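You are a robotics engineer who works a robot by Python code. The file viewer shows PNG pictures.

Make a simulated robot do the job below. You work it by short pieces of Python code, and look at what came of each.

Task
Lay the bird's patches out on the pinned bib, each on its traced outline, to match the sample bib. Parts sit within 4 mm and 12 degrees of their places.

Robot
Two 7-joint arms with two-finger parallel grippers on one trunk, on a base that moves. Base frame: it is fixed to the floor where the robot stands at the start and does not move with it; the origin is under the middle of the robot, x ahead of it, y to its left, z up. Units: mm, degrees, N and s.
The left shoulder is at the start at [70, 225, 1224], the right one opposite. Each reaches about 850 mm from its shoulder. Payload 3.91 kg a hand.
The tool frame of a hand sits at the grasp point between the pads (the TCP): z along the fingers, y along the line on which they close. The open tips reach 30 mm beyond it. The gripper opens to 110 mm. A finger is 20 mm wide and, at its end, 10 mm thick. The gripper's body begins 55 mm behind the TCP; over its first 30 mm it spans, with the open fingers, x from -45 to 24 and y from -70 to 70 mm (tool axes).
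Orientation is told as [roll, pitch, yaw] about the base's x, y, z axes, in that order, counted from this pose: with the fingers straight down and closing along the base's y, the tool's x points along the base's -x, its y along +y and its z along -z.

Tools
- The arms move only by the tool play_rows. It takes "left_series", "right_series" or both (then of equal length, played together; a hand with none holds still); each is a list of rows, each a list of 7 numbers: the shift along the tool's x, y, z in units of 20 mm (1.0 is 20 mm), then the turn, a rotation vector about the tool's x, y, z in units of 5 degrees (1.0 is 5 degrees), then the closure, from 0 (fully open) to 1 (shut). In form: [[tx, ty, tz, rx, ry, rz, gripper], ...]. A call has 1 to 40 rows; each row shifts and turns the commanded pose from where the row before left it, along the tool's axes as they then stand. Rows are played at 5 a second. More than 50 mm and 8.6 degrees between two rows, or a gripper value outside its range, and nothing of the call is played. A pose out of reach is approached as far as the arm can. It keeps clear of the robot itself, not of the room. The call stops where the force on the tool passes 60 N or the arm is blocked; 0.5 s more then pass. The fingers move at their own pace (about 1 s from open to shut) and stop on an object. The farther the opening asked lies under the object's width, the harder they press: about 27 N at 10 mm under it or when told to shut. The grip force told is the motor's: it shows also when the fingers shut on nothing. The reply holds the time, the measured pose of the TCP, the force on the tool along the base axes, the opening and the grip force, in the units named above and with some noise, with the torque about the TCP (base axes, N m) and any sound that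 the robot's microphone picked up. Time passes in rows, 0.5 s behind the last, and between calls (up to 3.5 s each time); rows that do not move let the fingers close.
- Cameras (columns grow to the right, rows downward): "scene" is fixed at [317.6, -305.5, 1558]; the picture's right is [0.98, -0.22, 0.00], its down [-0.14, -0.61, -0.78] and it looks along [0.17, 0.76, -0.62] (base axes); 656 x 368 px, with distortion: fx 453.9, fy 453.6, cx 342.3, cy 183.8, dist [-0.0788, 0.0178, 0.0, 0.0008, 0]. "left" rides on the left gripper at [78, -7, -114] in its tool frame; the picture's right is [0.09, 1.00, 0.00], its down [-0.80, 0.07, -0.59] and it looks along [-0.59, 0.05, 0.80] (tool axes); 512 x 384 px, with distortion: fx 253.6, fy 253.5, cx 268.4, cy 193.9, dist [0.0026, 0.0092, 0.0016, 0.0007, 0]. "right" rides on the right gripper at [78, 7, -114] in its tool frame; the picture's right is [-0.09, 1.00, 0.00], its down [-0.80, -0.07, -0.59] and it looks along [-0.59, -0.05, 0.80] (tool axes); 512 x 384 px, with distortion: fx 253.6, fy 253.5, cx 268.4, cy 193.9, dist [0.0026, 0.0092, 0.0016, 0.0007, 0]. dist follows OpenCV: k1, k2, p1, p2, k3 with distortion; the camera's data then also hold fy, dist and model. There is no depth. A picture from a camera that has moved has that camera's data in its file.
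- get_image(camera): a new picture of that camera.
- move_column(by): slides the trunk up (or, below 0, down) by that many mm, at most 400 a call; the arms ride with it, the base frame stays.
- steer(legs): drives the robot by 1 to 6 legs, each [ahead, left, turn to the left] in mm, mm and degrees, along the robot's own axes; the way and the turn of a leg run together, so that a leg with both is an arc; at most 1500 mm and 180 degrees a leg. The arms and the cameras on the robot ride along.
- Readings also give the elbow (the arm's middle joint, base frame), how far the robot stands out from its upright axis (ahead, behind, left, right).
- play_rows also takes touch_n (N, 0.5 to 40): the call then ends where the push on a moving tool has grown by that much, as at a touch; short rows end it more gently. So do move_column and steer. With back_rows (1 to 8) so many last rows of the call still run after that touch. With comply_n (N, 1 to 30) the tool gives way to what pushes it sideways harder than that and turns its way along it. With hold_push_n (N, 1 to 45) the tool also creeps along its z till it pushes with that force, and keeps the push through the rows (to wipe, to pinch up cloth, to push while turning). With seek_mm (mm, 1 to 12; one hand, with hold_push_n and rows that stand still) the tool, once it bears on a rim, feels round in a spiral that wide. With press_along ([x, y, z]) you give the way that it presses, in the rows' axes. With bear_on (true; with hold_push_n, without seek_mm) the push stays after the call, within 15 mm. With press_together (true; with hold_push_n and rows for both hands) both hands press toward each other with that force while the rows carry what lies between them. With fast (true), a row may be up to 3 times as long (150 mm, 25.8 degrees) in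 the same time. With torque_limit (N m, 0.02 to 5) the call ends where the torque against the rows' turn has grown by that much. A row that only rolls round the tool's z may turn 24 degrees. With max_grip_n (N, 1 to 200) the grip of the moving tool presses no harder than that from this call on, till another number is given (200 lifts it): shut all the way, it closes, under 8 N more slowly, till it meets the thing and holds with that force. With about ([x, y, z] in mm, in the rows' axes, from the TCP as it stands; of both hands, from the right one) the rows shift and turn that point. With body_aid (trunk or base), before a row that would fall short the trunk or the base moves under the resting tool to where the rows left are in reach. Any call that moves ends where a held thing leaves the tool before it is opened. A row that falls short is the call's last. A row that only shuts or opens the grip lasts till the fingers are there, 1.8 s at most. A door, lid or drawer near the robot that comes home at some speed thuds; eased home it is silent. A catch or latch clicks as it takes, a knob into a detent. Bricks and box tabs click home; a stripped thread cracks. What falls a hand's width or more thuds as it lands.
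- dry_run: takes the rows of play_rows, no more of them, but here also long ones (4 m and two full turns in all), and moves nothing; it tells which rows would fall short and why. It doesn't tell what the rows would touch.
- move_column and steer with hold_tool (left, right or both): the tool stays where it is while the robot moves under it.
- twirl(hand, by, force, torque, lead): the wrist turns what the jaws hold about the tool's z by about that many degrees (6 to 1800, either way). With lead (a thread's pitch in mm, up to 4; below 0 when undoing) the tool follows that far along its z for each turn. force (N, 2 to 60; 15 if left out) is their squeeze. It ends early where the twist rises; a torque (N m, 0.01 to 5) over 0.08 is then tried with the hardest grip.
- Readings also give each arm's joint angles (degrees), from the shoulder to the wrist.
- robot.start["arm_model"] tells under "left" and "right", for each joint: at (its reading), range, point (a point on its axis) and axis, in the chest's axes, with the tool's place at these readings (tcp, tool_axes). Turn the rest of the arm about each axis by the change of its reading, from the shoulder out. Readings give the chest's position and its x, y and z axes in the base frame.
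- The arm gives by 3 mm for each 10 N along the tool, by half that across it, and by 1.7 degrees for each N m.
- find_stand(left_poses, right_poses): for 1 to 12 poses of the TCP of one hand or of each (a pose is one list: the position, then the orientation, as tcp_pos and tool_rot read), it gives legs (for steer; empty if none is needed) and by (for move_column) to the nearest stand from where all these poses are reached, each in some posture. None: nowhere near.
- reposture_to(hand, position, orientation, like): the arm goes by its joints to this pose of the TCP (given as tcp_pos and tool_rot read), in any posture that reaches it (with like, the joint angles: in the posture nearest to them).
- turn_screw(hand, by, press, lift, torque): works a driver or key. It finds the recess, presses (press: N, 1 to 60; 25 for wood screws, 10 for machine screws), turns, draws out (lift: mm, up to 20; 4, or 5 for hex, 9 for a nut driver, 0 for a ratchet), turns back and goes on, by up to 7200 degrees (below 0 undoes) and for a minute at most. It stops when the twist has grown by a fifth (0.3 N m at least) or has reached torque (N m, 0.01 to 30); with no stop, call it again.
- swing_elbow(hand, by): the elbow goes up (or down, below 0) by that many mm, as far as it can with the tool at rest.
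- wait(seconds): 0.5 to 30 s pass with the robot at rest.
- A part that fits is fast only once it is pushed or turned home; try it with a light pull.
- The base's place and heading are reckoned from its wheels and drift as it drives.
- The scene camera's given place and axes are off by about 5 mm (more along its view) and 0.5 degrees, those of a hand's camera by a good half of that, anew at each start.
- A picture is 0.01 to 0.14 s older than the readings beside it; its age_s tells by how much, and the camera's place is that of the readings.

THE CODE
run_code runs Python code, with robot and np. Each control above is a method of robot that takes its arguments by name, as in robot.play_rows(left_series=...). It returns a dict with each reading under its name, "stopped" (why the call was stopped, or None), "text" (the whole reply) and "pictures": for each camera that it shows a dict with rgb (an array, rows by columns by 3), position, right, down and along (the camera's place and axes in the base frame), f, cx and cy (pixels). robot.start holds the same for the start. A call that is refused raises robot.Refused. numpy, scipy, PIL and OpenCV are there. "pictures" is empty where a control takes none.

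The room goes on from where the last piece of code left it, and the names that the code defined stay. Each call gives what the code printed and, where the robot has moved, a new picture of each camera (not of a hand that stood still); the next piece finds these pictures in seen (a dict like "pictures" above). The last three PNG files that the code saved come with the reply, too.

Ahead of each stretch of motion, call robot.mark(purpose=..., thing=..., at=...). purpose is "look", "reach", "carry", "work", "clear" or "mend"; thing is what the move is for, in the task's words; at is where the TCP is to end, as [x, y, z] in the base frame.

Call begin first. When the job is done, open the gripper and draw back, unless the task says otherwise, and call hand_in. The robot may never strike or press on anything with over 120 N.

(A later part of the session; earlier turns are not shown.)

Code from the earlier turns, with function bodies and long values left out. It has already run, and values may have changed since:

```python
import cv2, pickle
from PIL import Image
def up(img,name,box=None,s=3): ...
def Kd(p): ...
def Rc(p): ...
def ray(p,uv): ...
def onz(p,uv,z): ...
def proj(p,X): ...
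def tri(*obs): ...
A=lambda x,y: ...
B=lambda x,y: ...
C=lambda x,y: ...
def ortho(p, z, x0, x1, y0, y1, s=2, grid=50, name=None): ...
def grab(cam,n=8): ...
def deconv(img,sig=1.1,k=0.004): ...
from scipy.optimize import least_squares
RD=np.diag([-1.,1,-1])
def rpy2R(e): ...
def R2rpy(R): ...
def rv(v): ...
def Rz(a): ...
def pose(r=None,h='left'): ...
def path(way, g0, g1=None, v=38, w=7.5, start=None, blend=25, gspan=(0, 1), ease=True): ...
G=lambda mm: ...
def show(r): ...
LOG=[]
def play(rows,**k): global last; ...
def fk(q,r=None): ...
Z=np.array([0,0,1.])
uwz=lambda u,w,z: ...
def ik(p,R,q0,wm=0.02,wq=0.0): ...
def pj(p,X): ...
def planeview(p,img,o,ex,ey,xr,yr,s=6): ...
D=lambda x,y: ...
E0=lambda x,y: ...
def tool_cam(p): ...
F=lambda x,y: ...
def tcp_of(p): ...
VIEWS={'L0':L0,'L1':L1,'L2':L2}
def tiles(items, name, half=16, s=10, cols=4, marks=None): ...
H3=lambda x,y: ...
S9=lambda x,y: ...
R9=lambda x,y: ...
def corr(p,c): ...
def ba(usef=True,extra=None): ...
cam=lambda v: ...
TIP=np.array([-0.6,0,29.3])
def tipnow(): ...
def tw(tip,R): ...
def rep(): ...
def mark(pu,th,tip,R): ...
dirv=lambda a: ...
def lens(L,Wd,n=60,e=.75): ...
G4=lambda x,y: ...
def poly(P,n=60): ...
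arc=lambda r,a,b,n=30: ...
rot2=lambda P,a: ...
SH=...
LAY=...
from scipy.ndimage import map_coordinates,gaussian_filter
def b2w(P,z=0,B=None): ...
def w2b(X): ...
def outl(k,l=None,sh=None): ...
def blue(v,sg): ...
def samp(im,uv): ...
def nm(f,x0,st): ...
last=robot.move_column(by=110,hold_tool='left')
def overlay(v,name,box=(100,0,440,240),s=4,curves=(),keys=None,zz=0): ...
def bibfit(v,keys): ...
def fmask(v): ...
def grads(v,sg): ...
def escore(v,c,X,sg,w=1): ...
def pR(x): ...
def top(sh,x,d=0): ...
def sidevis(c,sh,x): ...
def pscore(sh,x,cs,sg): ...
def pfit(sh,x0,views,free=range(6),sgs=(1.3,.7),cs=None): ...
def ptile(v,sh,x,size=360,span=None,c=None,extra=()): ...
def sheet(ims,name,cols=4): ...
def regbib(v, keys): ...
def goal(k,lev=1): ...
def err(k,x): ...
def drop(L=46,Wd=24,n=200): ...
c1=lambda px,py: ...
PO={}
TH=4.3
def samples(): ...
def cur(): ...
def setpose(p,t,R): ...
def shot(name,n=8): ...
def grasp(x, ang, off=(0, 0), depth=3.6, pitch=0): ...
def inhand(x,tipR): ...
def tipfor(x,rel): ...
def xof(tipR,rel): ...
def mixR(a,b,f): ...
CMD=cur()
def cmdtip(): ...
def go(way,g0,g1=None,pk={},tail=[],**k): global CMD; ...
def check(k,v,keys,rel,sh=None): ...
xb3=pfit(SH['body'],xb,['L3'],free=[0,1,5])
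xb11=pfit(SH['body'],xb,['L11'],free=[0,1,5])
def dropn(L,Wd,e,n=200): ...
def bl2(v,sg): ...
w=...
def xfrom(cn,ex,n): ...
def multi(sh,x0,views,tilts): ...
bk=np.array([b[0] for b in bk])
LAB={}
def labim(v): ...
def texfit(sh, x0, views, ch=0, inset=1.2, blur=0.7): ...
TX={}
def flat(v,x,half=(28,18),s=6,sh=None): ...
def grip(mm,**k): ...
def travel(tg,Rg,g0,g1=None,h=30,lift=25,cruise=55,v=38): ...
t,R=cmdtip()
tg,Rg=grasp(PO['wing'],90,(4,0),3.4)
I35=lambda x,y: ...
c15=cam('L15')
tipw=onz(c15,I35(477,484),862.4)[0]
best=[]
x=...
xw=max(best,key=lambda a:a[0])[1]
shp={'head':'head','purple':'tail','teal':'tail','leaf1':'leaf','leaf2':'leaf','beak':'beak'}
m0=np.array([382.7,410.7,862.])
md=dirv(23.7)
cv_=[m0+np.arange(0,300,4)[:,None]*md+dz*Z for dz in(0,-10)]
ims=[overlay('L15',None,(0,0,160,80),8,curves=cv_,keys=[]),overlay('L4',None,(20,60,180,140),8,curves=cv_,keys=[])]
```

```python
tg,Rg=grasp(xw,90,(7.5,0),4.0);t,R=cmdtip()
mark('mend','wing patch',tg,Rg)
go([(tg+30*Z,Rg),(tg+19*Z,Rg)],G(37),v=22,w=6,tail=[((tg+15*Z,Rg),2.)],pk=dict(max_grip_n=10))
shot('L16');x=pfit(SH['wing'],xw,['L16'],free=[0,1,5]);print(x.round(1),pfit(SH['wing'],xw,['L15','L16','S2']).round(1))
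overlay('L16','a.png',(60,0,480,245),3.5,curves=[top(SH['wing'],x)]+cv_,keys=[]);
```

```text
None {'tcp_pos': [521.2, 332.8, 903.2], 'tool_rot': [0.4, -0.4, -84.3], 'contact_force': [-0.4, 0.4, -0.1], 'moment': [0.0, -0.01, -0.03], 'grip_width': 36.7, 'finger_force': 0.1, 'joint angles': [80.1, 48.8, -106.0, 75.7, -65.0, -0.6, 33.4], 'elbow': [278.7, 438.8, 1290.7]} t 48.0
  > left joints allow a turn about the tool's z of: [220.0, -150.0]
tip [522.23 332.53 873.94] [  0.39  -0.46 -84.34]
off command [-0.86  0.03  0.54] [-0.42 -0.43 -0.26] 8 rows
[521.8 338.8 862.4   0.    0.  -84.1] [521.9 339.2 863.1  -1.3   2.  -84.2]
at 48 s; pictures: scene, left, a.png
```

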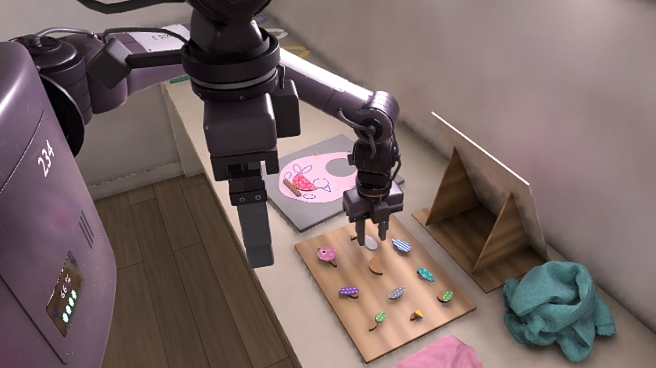

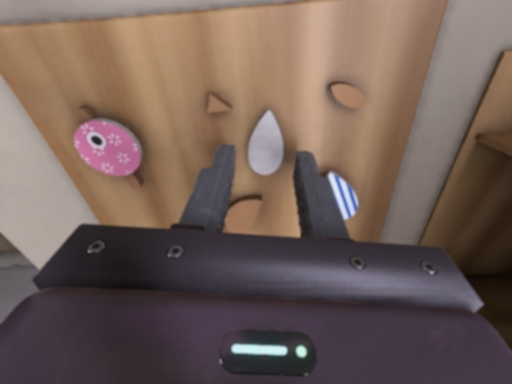

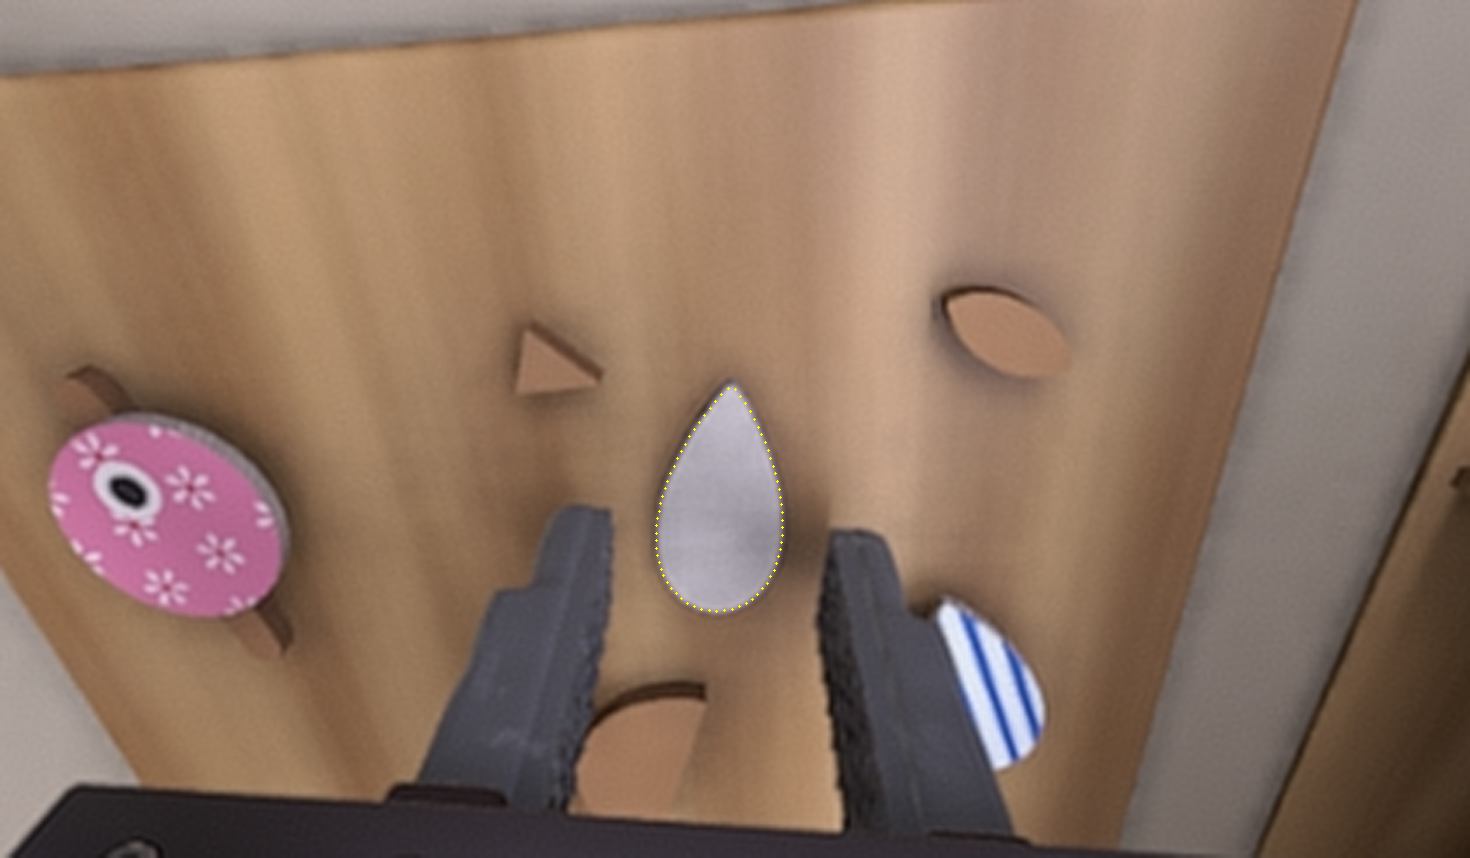

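```python
xw[:2]=[522.1,339.2];tg,Rg=grasp(xw,90,(7.5,0),4.8)
go([(tg,Rg)],G(37),v=3.5,pk=dict(touch_n=2.0))
grip(12,max_grip_n=6)
shot('L17');x=pfit(SH['wing'],xw,['L17'],free=[0,1,5]);t,R=rep();rel=inhand(x,(t,R));print(x.round(1),rel[0].round(1))
overlay('L17','a.png',(160,60,380,245),5,curves=[top(SH['wing'],x)],keys=[]);
```

```text
None {'tcp_pos': [522.1, 332.5, 887.8], 'tool_rot': [0.4, -0.3, -84.3], 'contact_force': [0.0, -0.6, 0.9], 'moment': [-0.03, 0.04, -0.01], 'grip_width': 36.7, 'finger_force': 0.1, 'joint angles': [78.3, 47.7, -106.2, 73.9, -63.3, -0.9, 32.9], 'elbow': [282.3, 434.7, 1281.8]} t 49.6
  > left joints allow a turn about the tool's z of: [220.0, -150.0]
tip [522.39 331.96 857.84] [  0.35  -0.42 -84.24]
off command [-0.48  0.22  0.24] [-0.38 -0.39 -0.16] 7 rows
None {'tcp_pos': [522.2, 332.4, 887.7], 'tool_rot': [0.1, -0.3, -84.2], 'contact_force': [1.4, -0.6, 0.4], 'mean force': [-0.02, -0.1, 0.59], 'moment': [0.02, -0.01, -0.01], 'grip_width': 22.9, 'finger_force': 4.1, 'joint angles': [78.3, 47.4, -106.2, 73.6, -63.6, -0.8, 32.9], 'elbow': [281.9, 427.6, 1278.5]} t 51.0
  > left joints allow a turn about the tool's z of: [220.0, -150.0]
tip [522.05 331.21 858.45] [  0.1   -0.32 -84.18]
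[521.  339.9 862.4   0.    0.  -81.3] [ 8.7 -0.1 -4. ]
at 51 s; pictures: scene, left, a.png
```

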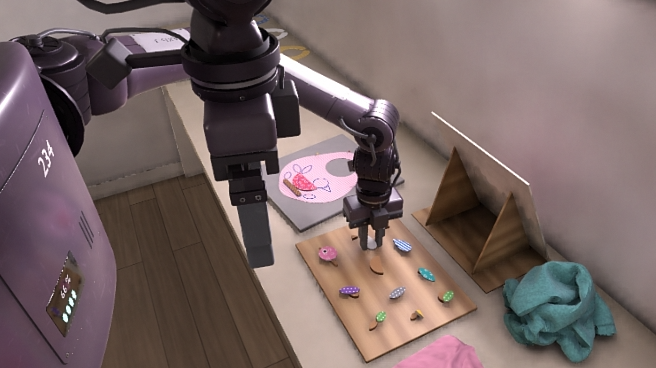

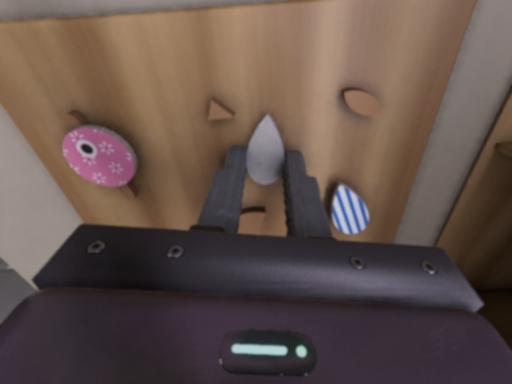

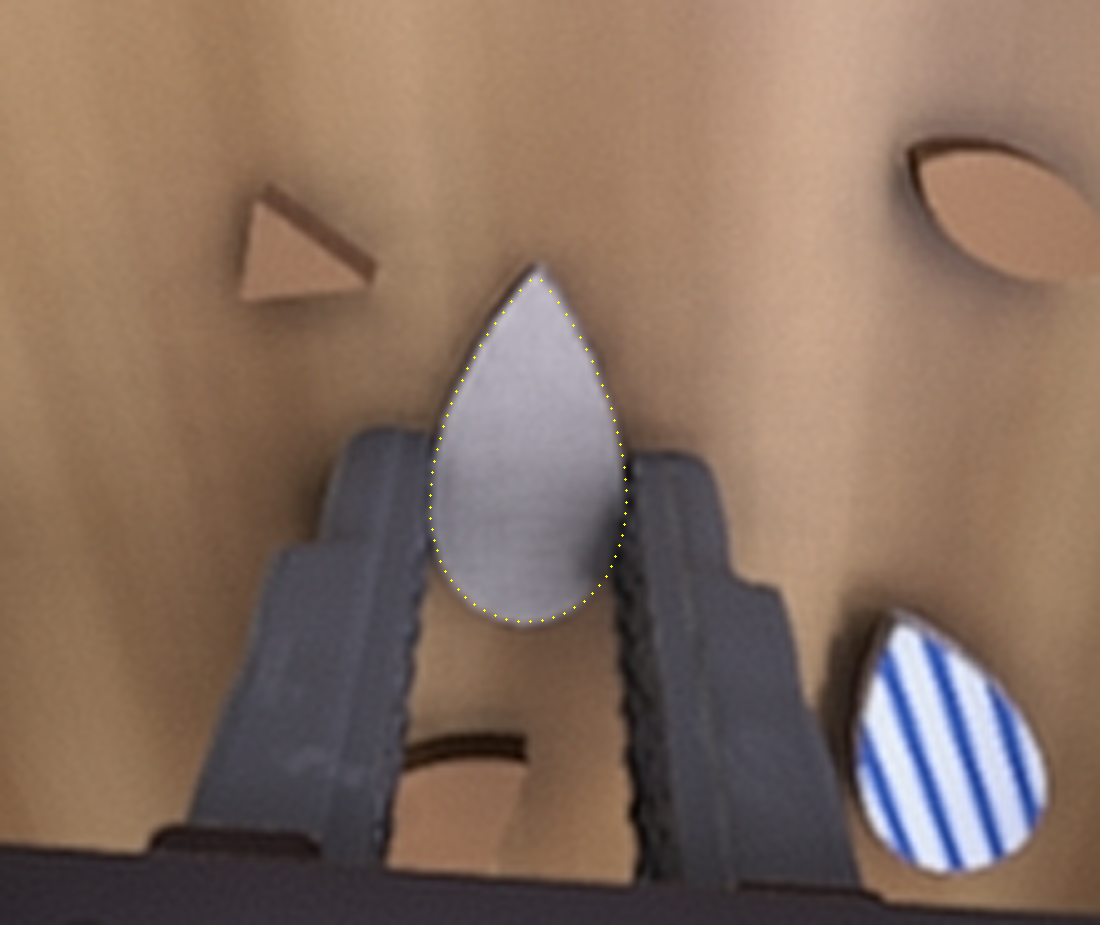

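```python
fw=dirv(113.5);Wp=m0+85*md-1.5*fw;Wp[2]=0;cp=np.array([2.4,0,-2.]);Lw=30;axl=np.cross(Z,fw)
def Rlean(b): return rv(axl*b)@Rz(113.5-180)@RD
def vault(th,b,back=0):
    a=np.radians(th);R=Rlean(b)
    if th<=90: p=Wp-fw*(Lw*np.cos(a)+2.15*np.sin(a)+back)+Z*(856.5+Lw*np.sin(a)-2.15*np.cos(a))
    else: p=Wp-fw*(23.5*np.cos(a)+2.15*np.sin(a))+Z*(863+23.5*np.sin(a)-2.15*np.cos(a))
    return p-R@cp,R
gw=G(12);t,R=cmdtip();s0=vault(43,43,5)
mark('mend','wing patch',*vault(178,0))
go([(t+22*Z,R),(t*.6+s0[0]*.4+42*Z,mixR(R,s0[1],.4)),(s0[0]+22*Z-3*fw,s0[1]),(s0[0]+4*Z,s0[1])],gw,tail=[(s0,2.)],v=25,w=6)
shot('L18');VIEWS['S3']=grab('scene',4);xp=xof(tipnow(),rel);print(xp.round(1))
cv_=[m0-1.5*fw+np.arange(0,300,4)[:,None]*md+dz*Z for dz in(1,-11)]
overlay('L18','a.png',(140,20,400,245),5,curves=[top(SH['wing'],xp)]+cv_,keys=[]);
overlay('S3','b.png',(270,150,400,250),9,curves=[top(SH['wing'],xp)],keys=[]);
```

```text
None {'tcp_pos': [465.4, 431.7, 895.9], 'tool_rot': [0.2, -43.0, -66.8], 'contact_force': [0.4, 0.7, -0.3], 'moment': [0.01, 0.0, 0.0], 'grip_width': 22.9, 'finger_force': 3.9, 'joint angles': [59.5, 73.9, -96.4, 70.9, -33.1, 42.2, 30.1], 'elbow': [160.2, 509.6, 1277.1]} t 54.1
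  > left joints allow a turn about the tool's z of: [220.0, -180.0]
tip [473.32 412.9  875.44] [  0.21 -43.05 -66.83]
off command [-0.38 -1.68 -0.12] [ 0.01 -0.16 -0.18] 14 rows
[469.6 421.2 872.4 -39.2 -16.9 -63.9]
at 54 s; pictures: scene, left, a.png, b.png
```

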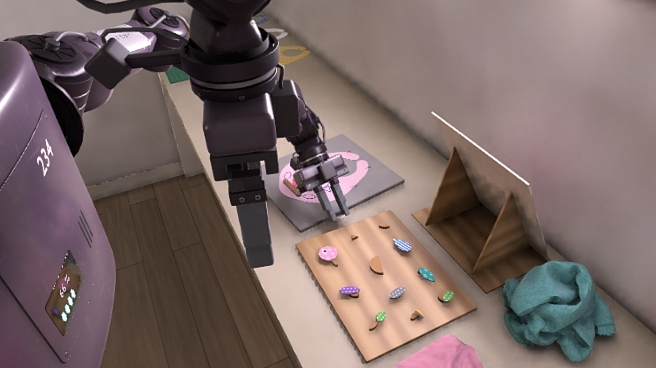

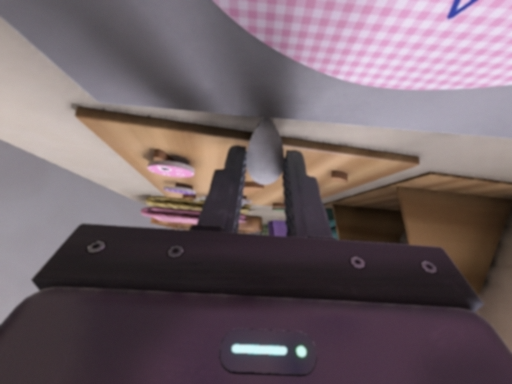

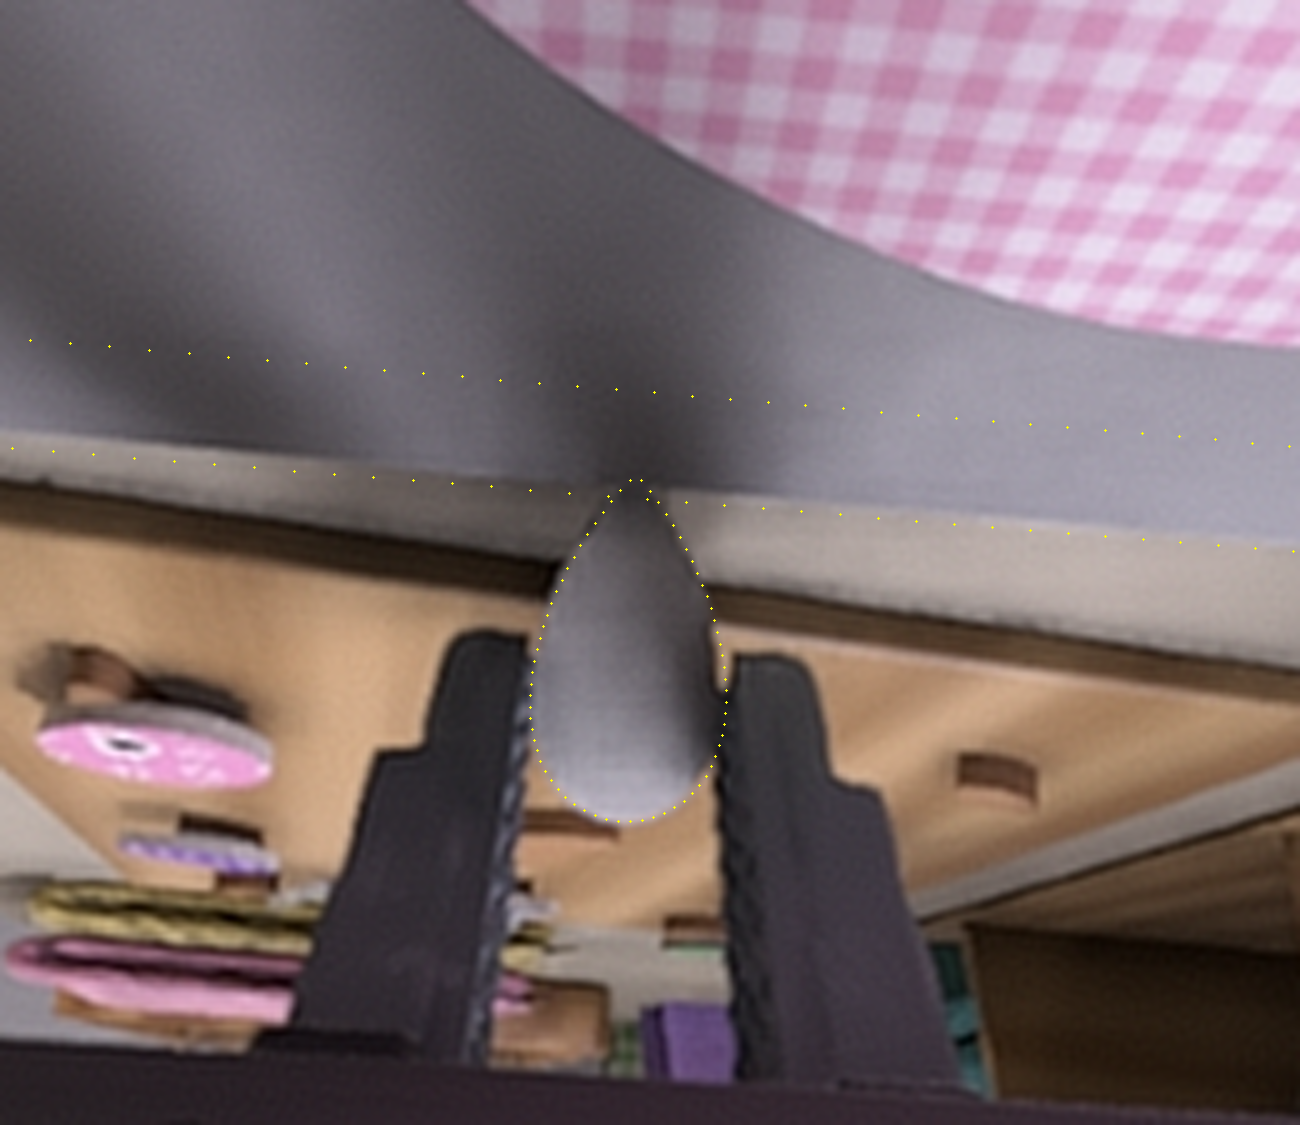

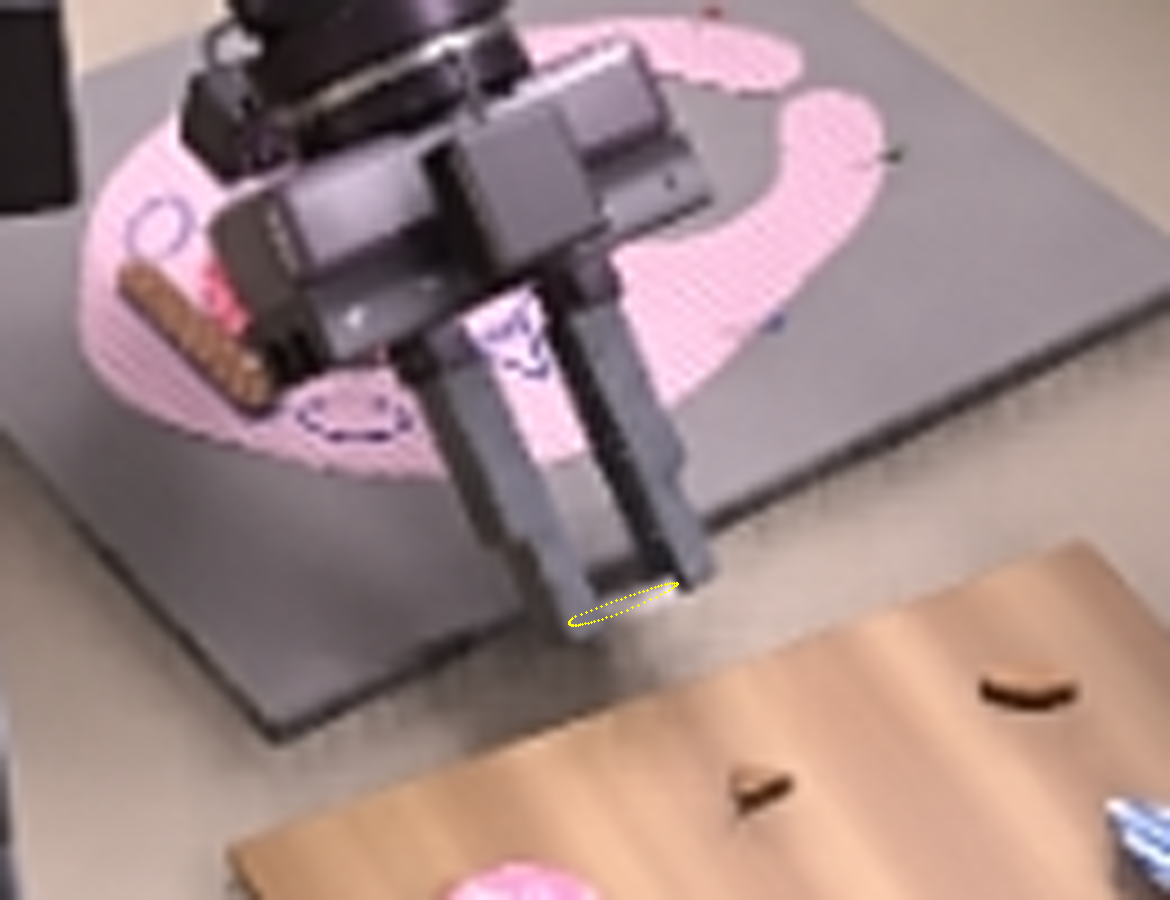

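```python
way=[vault(43,43)]+[vault(th,43) for th in(52,62,72,82,90,100)]
go(way,gw,v=3.2,blend=2,pk=dict(touch_n=7.))
shot('L19');VIEWS['S4']=grab('scene',4)
def wingat(phi,tipR=None,d=(0,0)):
    t,R=tipR or tipnow();Q=rv([0,-phi,0]);P=np.c_[SH['wing'],np.zeros(70)]@rel[1].T+rel[0]
    return ((P-cp)@Q.T+cp+[d[0],0,d[1]])@R.T+t
overlay('L19','a.png',(140,60,400,245),5,curves=[wingat(57)],keys=[]);
overlay('S4','b.png',(270,150,400,250),9,curves=[wingat(57)],keys=[]);
```

```text
None {'tcp_pos': [453.7, 458.5, 909.5], 'tool_rot': [0.3, -43.6, -67.1], 'contact_force': [1.4, -3.5, 4.6], 'moment': [-0.2, -0.08, 0.0], 'grip_width': 23.0, 'finger_force': 5.0, 'joint angles': [60.7, 76.1, -96.9, 68.6, -36.0, 46.4, 26.5], 'elbow': [147.2, 510.7, 1282.7]} t 57.1
  > left joints allow a turn about the tool's z of: [220.0, -180.0]
tip [461.64 439.85 888.86] [  0.22 -43.65 -66.98]
off command [ 0.05 -2.58  2.16] [-0.53 -0.41 -0.33] 13 rows
at 57 s; pictures: scene, left, a.png, b.png
```

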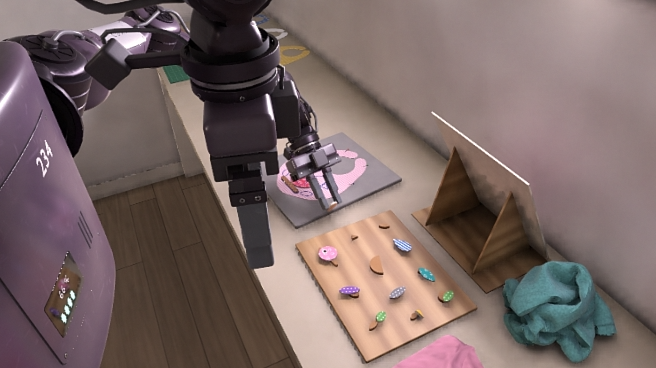

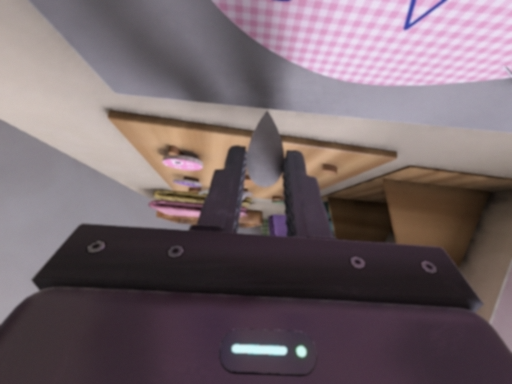

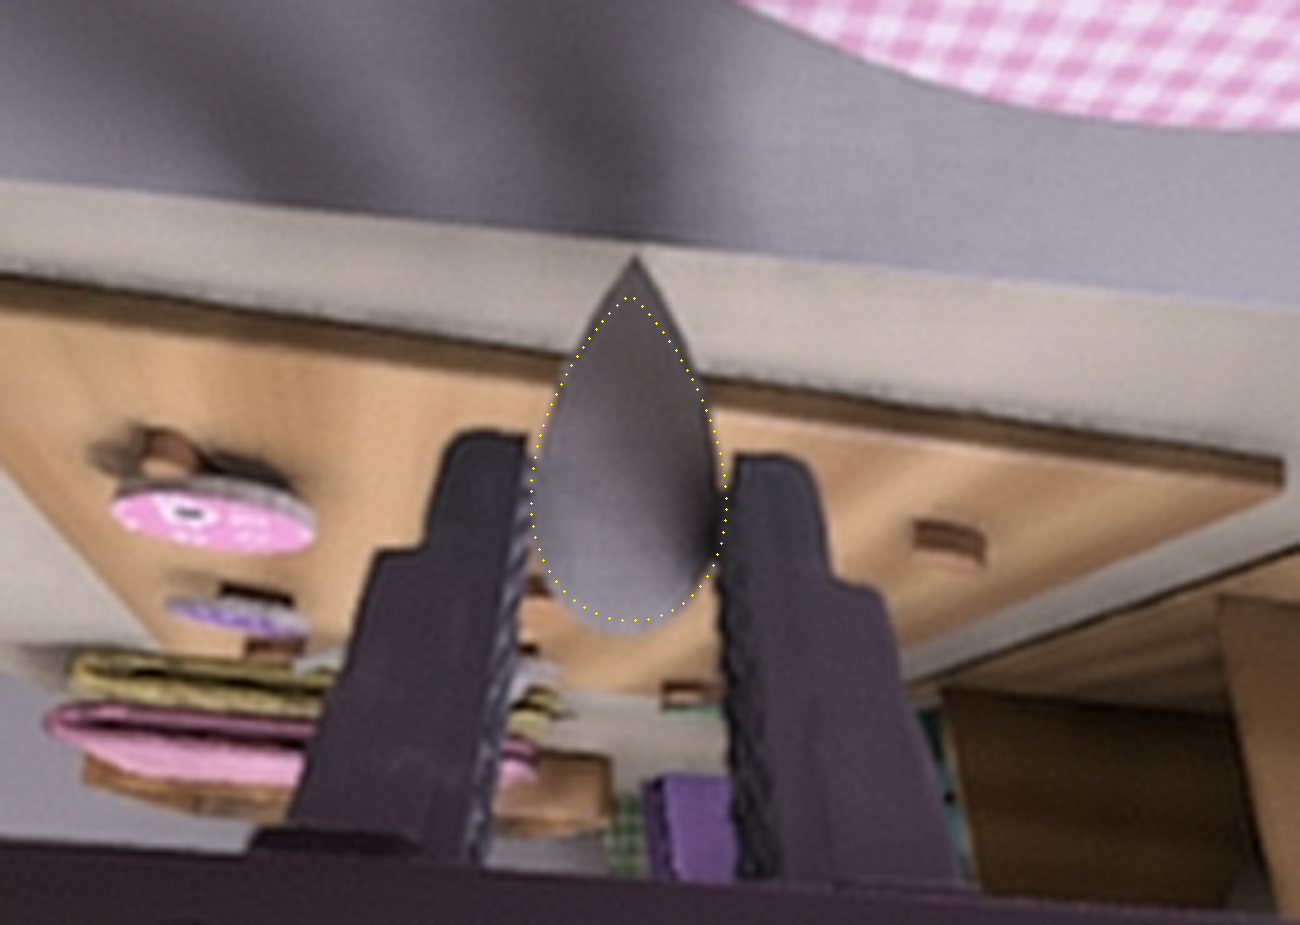

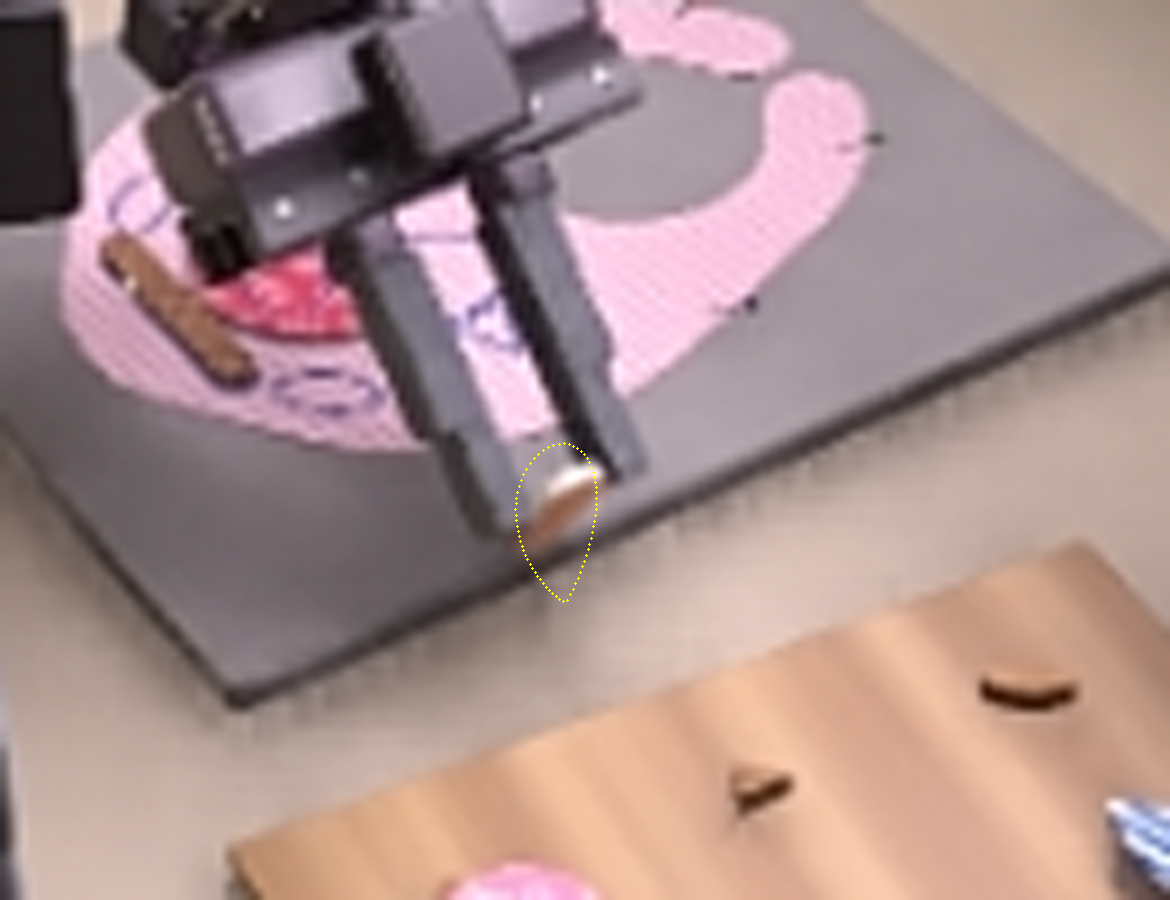

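```python
c19=cam('L19');cS=cam('S4');TR=tipnow()
J5=lambda x,y:(140+(x+.5)/5-.5,60+(y+.5)/5-.5);K9=lambda x,y:(270+(x+.5)/9-.5,150+(y+.5)/9-.5)
e=onz(c19,[J5(0,177),J5(640,241),J5(1299,305)],862.3);print('edge',e.round(1),((e-Wp)@fw).round(1),np.degrees(np.arctan2(*(e[2]-e[0])[1::-1])))
for a,b in(((281,728),(240,695)),((893,156),(876,138)),((358,417),(328,393))):print((onz(cS,K9(*b),863)-onz(cS,K9(*a),863)).round(1))
for ph0 in(15,25,35):
    y=nm(lambda y:-escore('L19',c19,wingat(y[0],TR,y[1:]),.7)+2*(y[1]**2+y[2]**2),[ph0,0,0],[3,.5,.5]);X=wingat(y[0],TR,y[1:]);tp_=X[np.argmin(X[:,2])]
    print(y.round(1),'point',tp_.round(1),((tp_-Wp)@fw).round(1))
print('grip point',((TR[0]+TR[1]@cp-Wp)@fw).round(1),(TR[0]+TR[1]@cp)[2].round(1))
overlay('L19','a.png',(200,90,340,200),9,curves=[X],keys=[]);
overlay('S4','b.png',(310,185,355,225),22,curves=[X],keys=[]);
```

```text
edge [[387.1 430.8 862.3]
 [453.4 457.1 862.3]
 [526.9 486.6 862.3]] [17.9 15.6 13.3] 21.729376798421438
[[-8.1 13.6  0. ]]
[[-2.5  9.6 -0. ]]
[[-6.2 11.6  0. ]]
[20.3 -0.7  0.7] point [454.5 454.9 863.7] 13.1
[20.3 -0.7  0.7] point [454.5 454.9 863.7] 13.1
[20.3 -0.7  0.7] point [454.5 454.9 863.7] 13.1
grip point -0.4 888.6
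at 57 s; pictures: a.png, b.png
```

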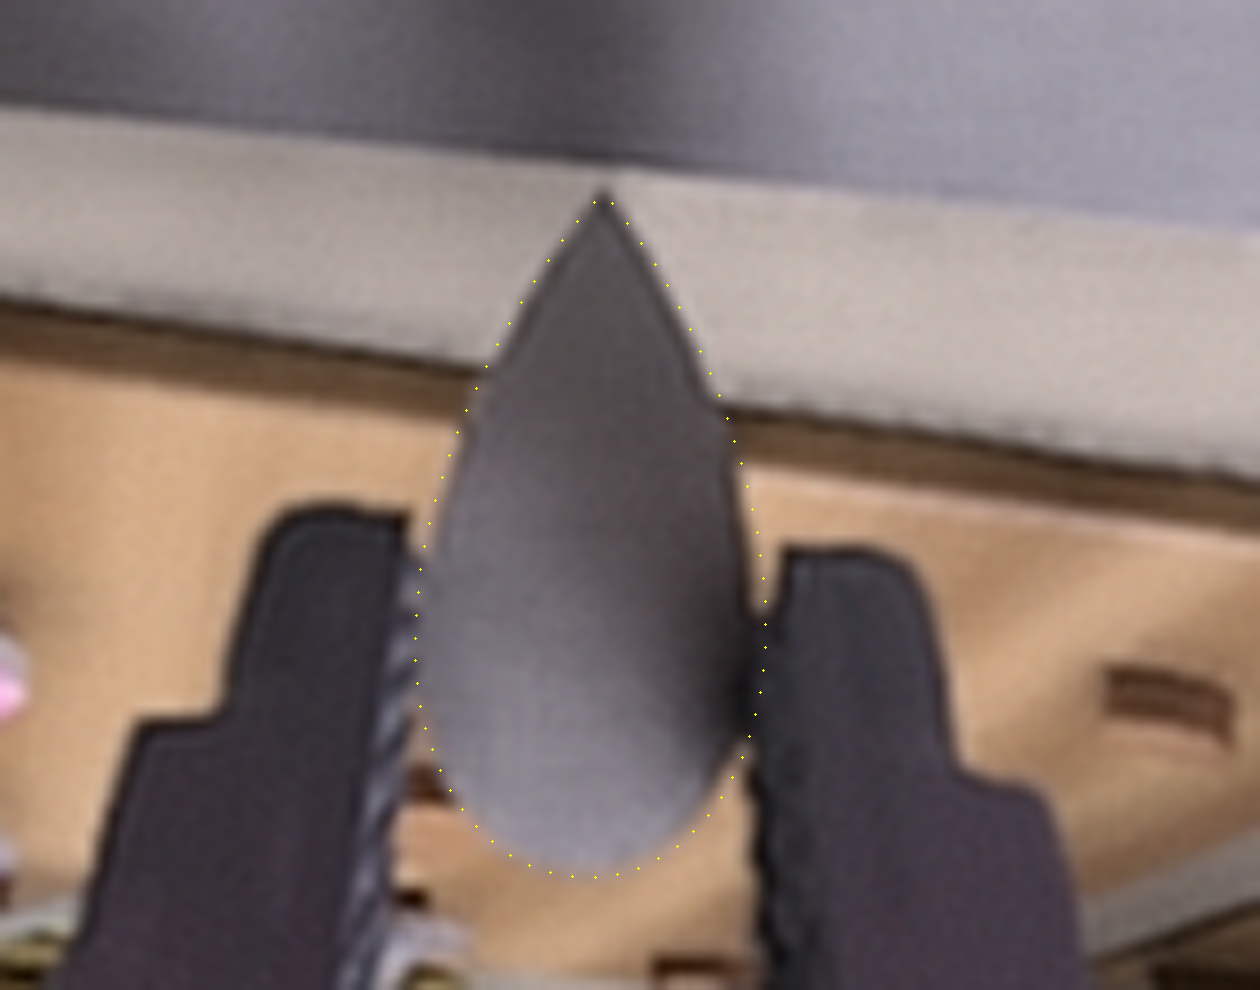

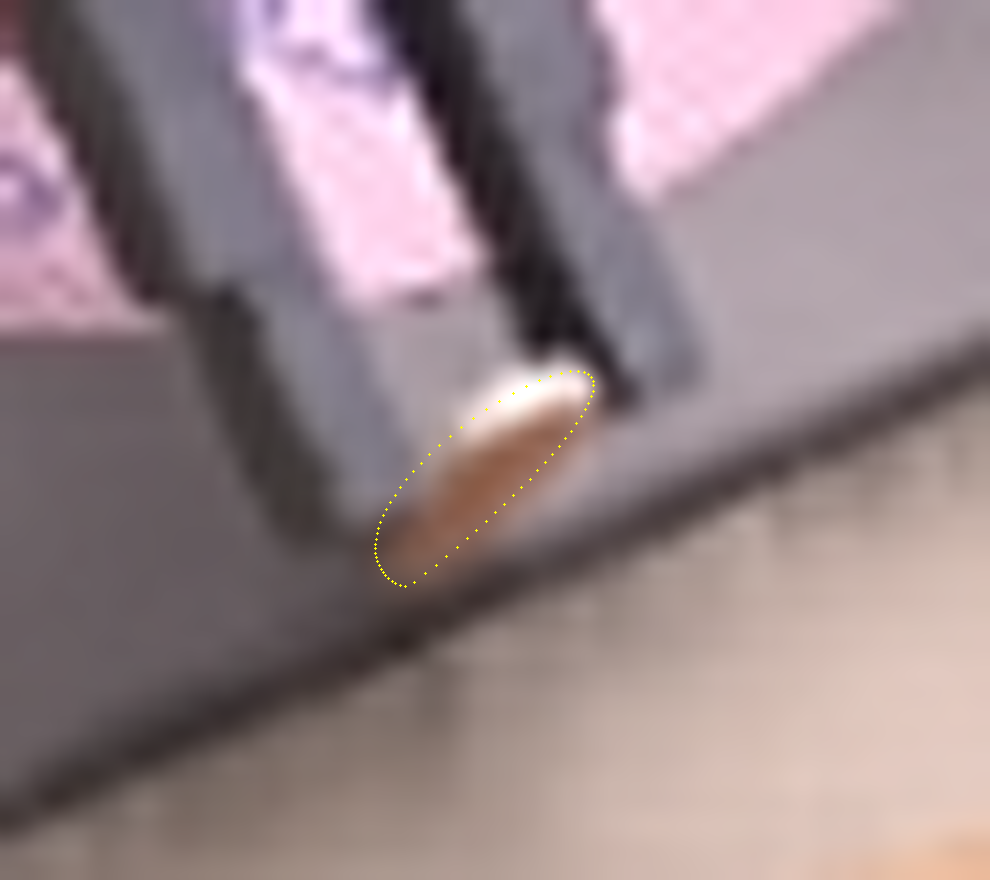

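```python
def roll(th,b,r,c=(12.8,863.)):
    a=np.radians(th);R=Rlean(b);p=Wp+fw*(c[0]-r*np.cos(a))+Z*(c[1]+r*np.sin(a));return p-R@cp,R
go([roll(th,43,r) for th,r in((66,27),(74,27.1),(83,27),(92,26.8),(102,26.6),(112,26.4))],gw,v=2.8,blend=2,pk=dict(touch_n=7.,max_grip_n=3))
def wingstate(v,ph):
    shot(v);VIEWS['S5']=grab('scene',4);c=cam(v);TR=tipnow();res=[]
    for ph0 in(ph-20,ph,ph+15):
        f=lambda y:-escore(v,c,wingat(y[0],TR,y[1:]),.7)+2*(y[1]**2+y[2]**2);y=nm(f,[ph0,-1,.5],[3,.5,.5]);res.append((f(y),y));print(round(f(y)),y.round(1))
    y=min(res,key=lambda a:a[0])[1];X=wingat(y[0],TR,y[1:]);q=X[np.argmin(X[:,2])];g_=TR[0]+TR[1]@cp
    print('point',((q-Wp)@fw).round(1),q[2].round(1),'grip',((g_-Wp)@fw).round(1),g_[2].round(1))
    overlay(v,'a.png',(170,70,370,220),6,curves=[X],keys=[]);overlay('S5','b.png',(270,150,400,250),9,curves=[X],keys=[])
wingstate('L20',65)
```

```text
None {'tcp_pos': [444.2, 478.3, 908.6], 'tool_rot': [0.0, -43.5, -66.8], 'contact_force': [0.8, -1.8, 2.8], 'moment': [-0.09, -0.1, 0.01], 'grip_width': 22.9, 'finger_force': 4.3, 'joint angles': [61.0, 76.3, -97.8, 65.7, -37.5, 49.0, 24.0], 'elbow': [147.1, 511.8, 1283.8]} t 59.7
  > left joints allow a turn about the tool's z of: [220.0, -180.0]
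tip [452.87 460.18 887.73] [  0.07 -43.53 -66.82]
off command [-0.46 -1.26  0.08] [-0.46 -0.25 -0.27] 11 rows
-148 [39.1 -0.6  0.3]
-148 [39.1 -0.6  0.3]
-148 [39.1 -0.6  0.3]
point 26.9 859.4 grip 21.7 887.5
at 60 s; pictures: scene, left, a.png, b.png
```

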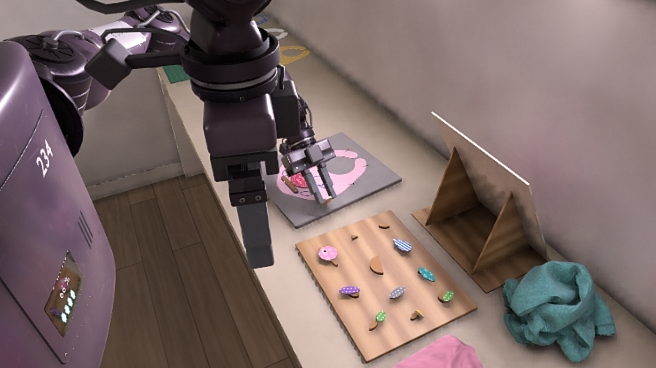

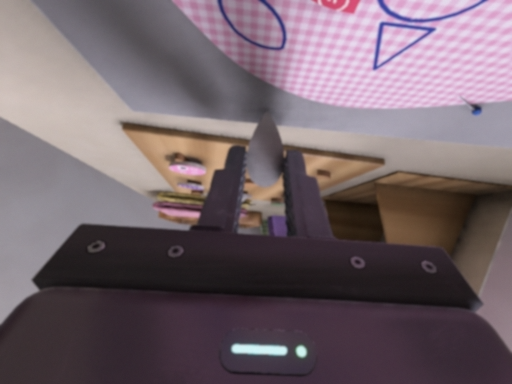

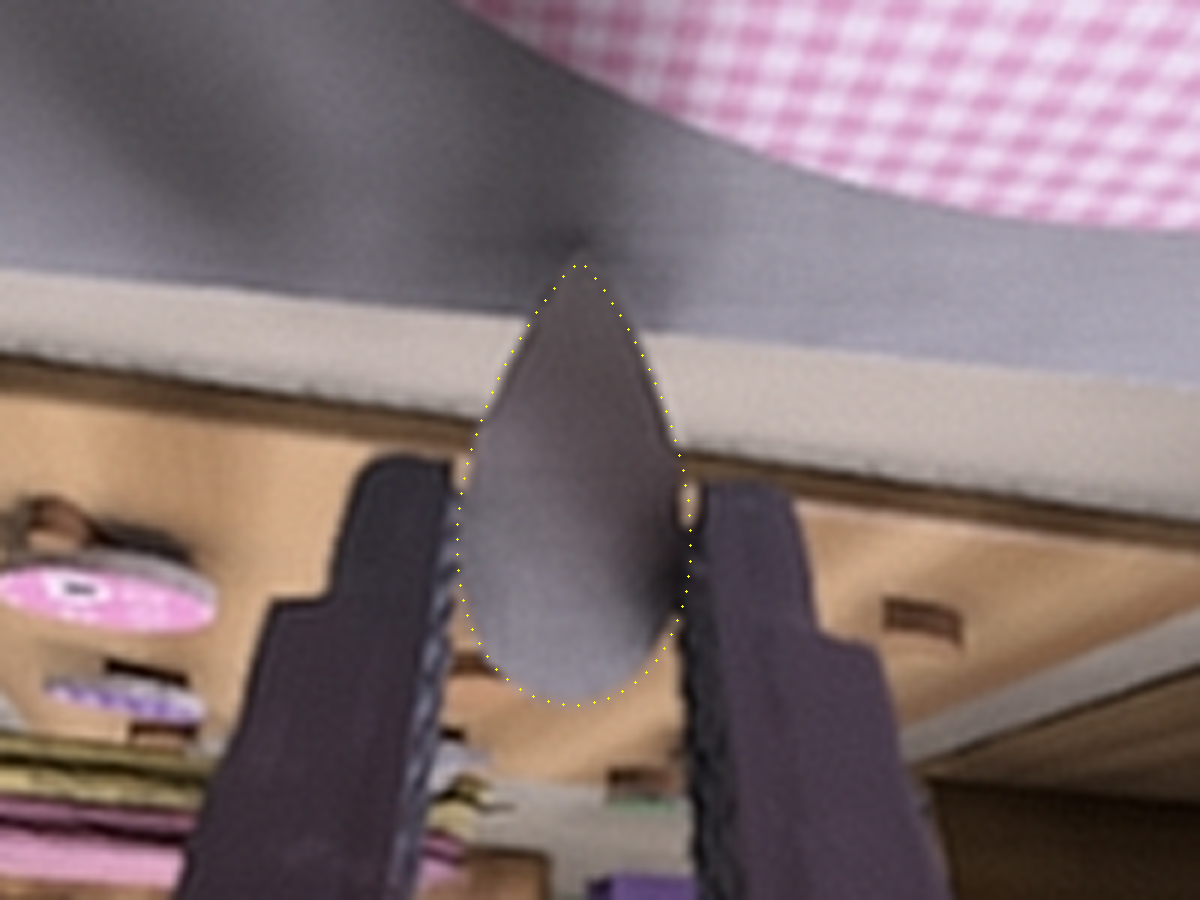

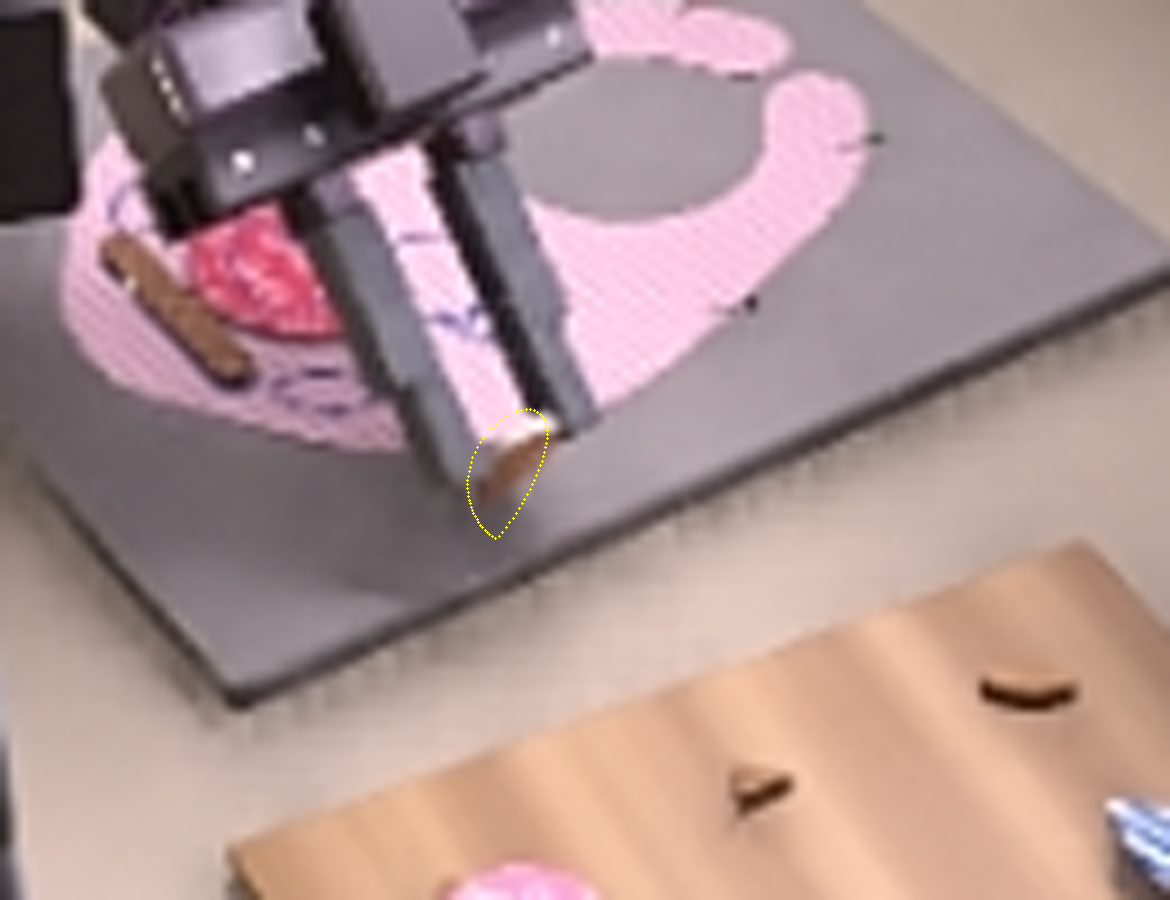

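```python
def wing2(phi,TR,d=(0,0),dep=0):
    t,R=TR;Q=rv([0,-phi,0]);sh=np.r_[SH['wing'],[[-23.4,0]]];P=np.c_[sh,np.full(71,-dep)]@rel[1].T+rel[0]
    return ((P-cp)@Q.T+cp+[d[0],0,d[1]])@R.T+t
TR=tipnow();ims=[]
for ph_ in(10,16,22):
    X=wing2(ph_,TR,(-.7,.3),TH);Xw=wing2(ph_,TR,(-.7,.3));print(ph_,((X[-1]-Wp)@fw).round(1),X[-1,2].round(1),pj(cam('L20'),Xw[-1]).round(1))
    ims.append(overlay('S5',None,(316,188,338,214),20,curves=[X],keys=[]))
t19=VIEWS['L19']['tcp'];t19=(t19[0]+t19[1]@TIP,t19[1])
for ph_ in(10,16,22):ims.append(overlay('S4',None,(321,193,343,219),20,curves=[wing2(ph_,t19,(-.7,.3),TH)],keys=[]))
sheet(ims,'a.png',3)
t,R=cmdtip();pv=wing2(16,(t,R),(-.7,.3),TH)[-1]
for db in(12,15):
    Q=rv(axl*db);w_=(pv+Q@(t-pv),Q@R);rows,ps=path([tw(*w_),tw(w_[0]+25*fw,w_[1])],gw,start=CMD)
    print(db,robot.dry_run(left_series=rows)['text'],'camera',(tw(*w_)[0]+w_[1]@[78.8,-4.4,-111.5]).round())
```

```text
10 36.9 862.6 [266.7 111.9]
16 34.2 861.1 [266.7 110.9]
22 31.4 859.8 [266.6 110.6]
12 every row is in reach camera [383. 613. 906.]
15 every row is in reach camera [382. 615. 898.]
at 60 s; pictures: scene, a.png
```

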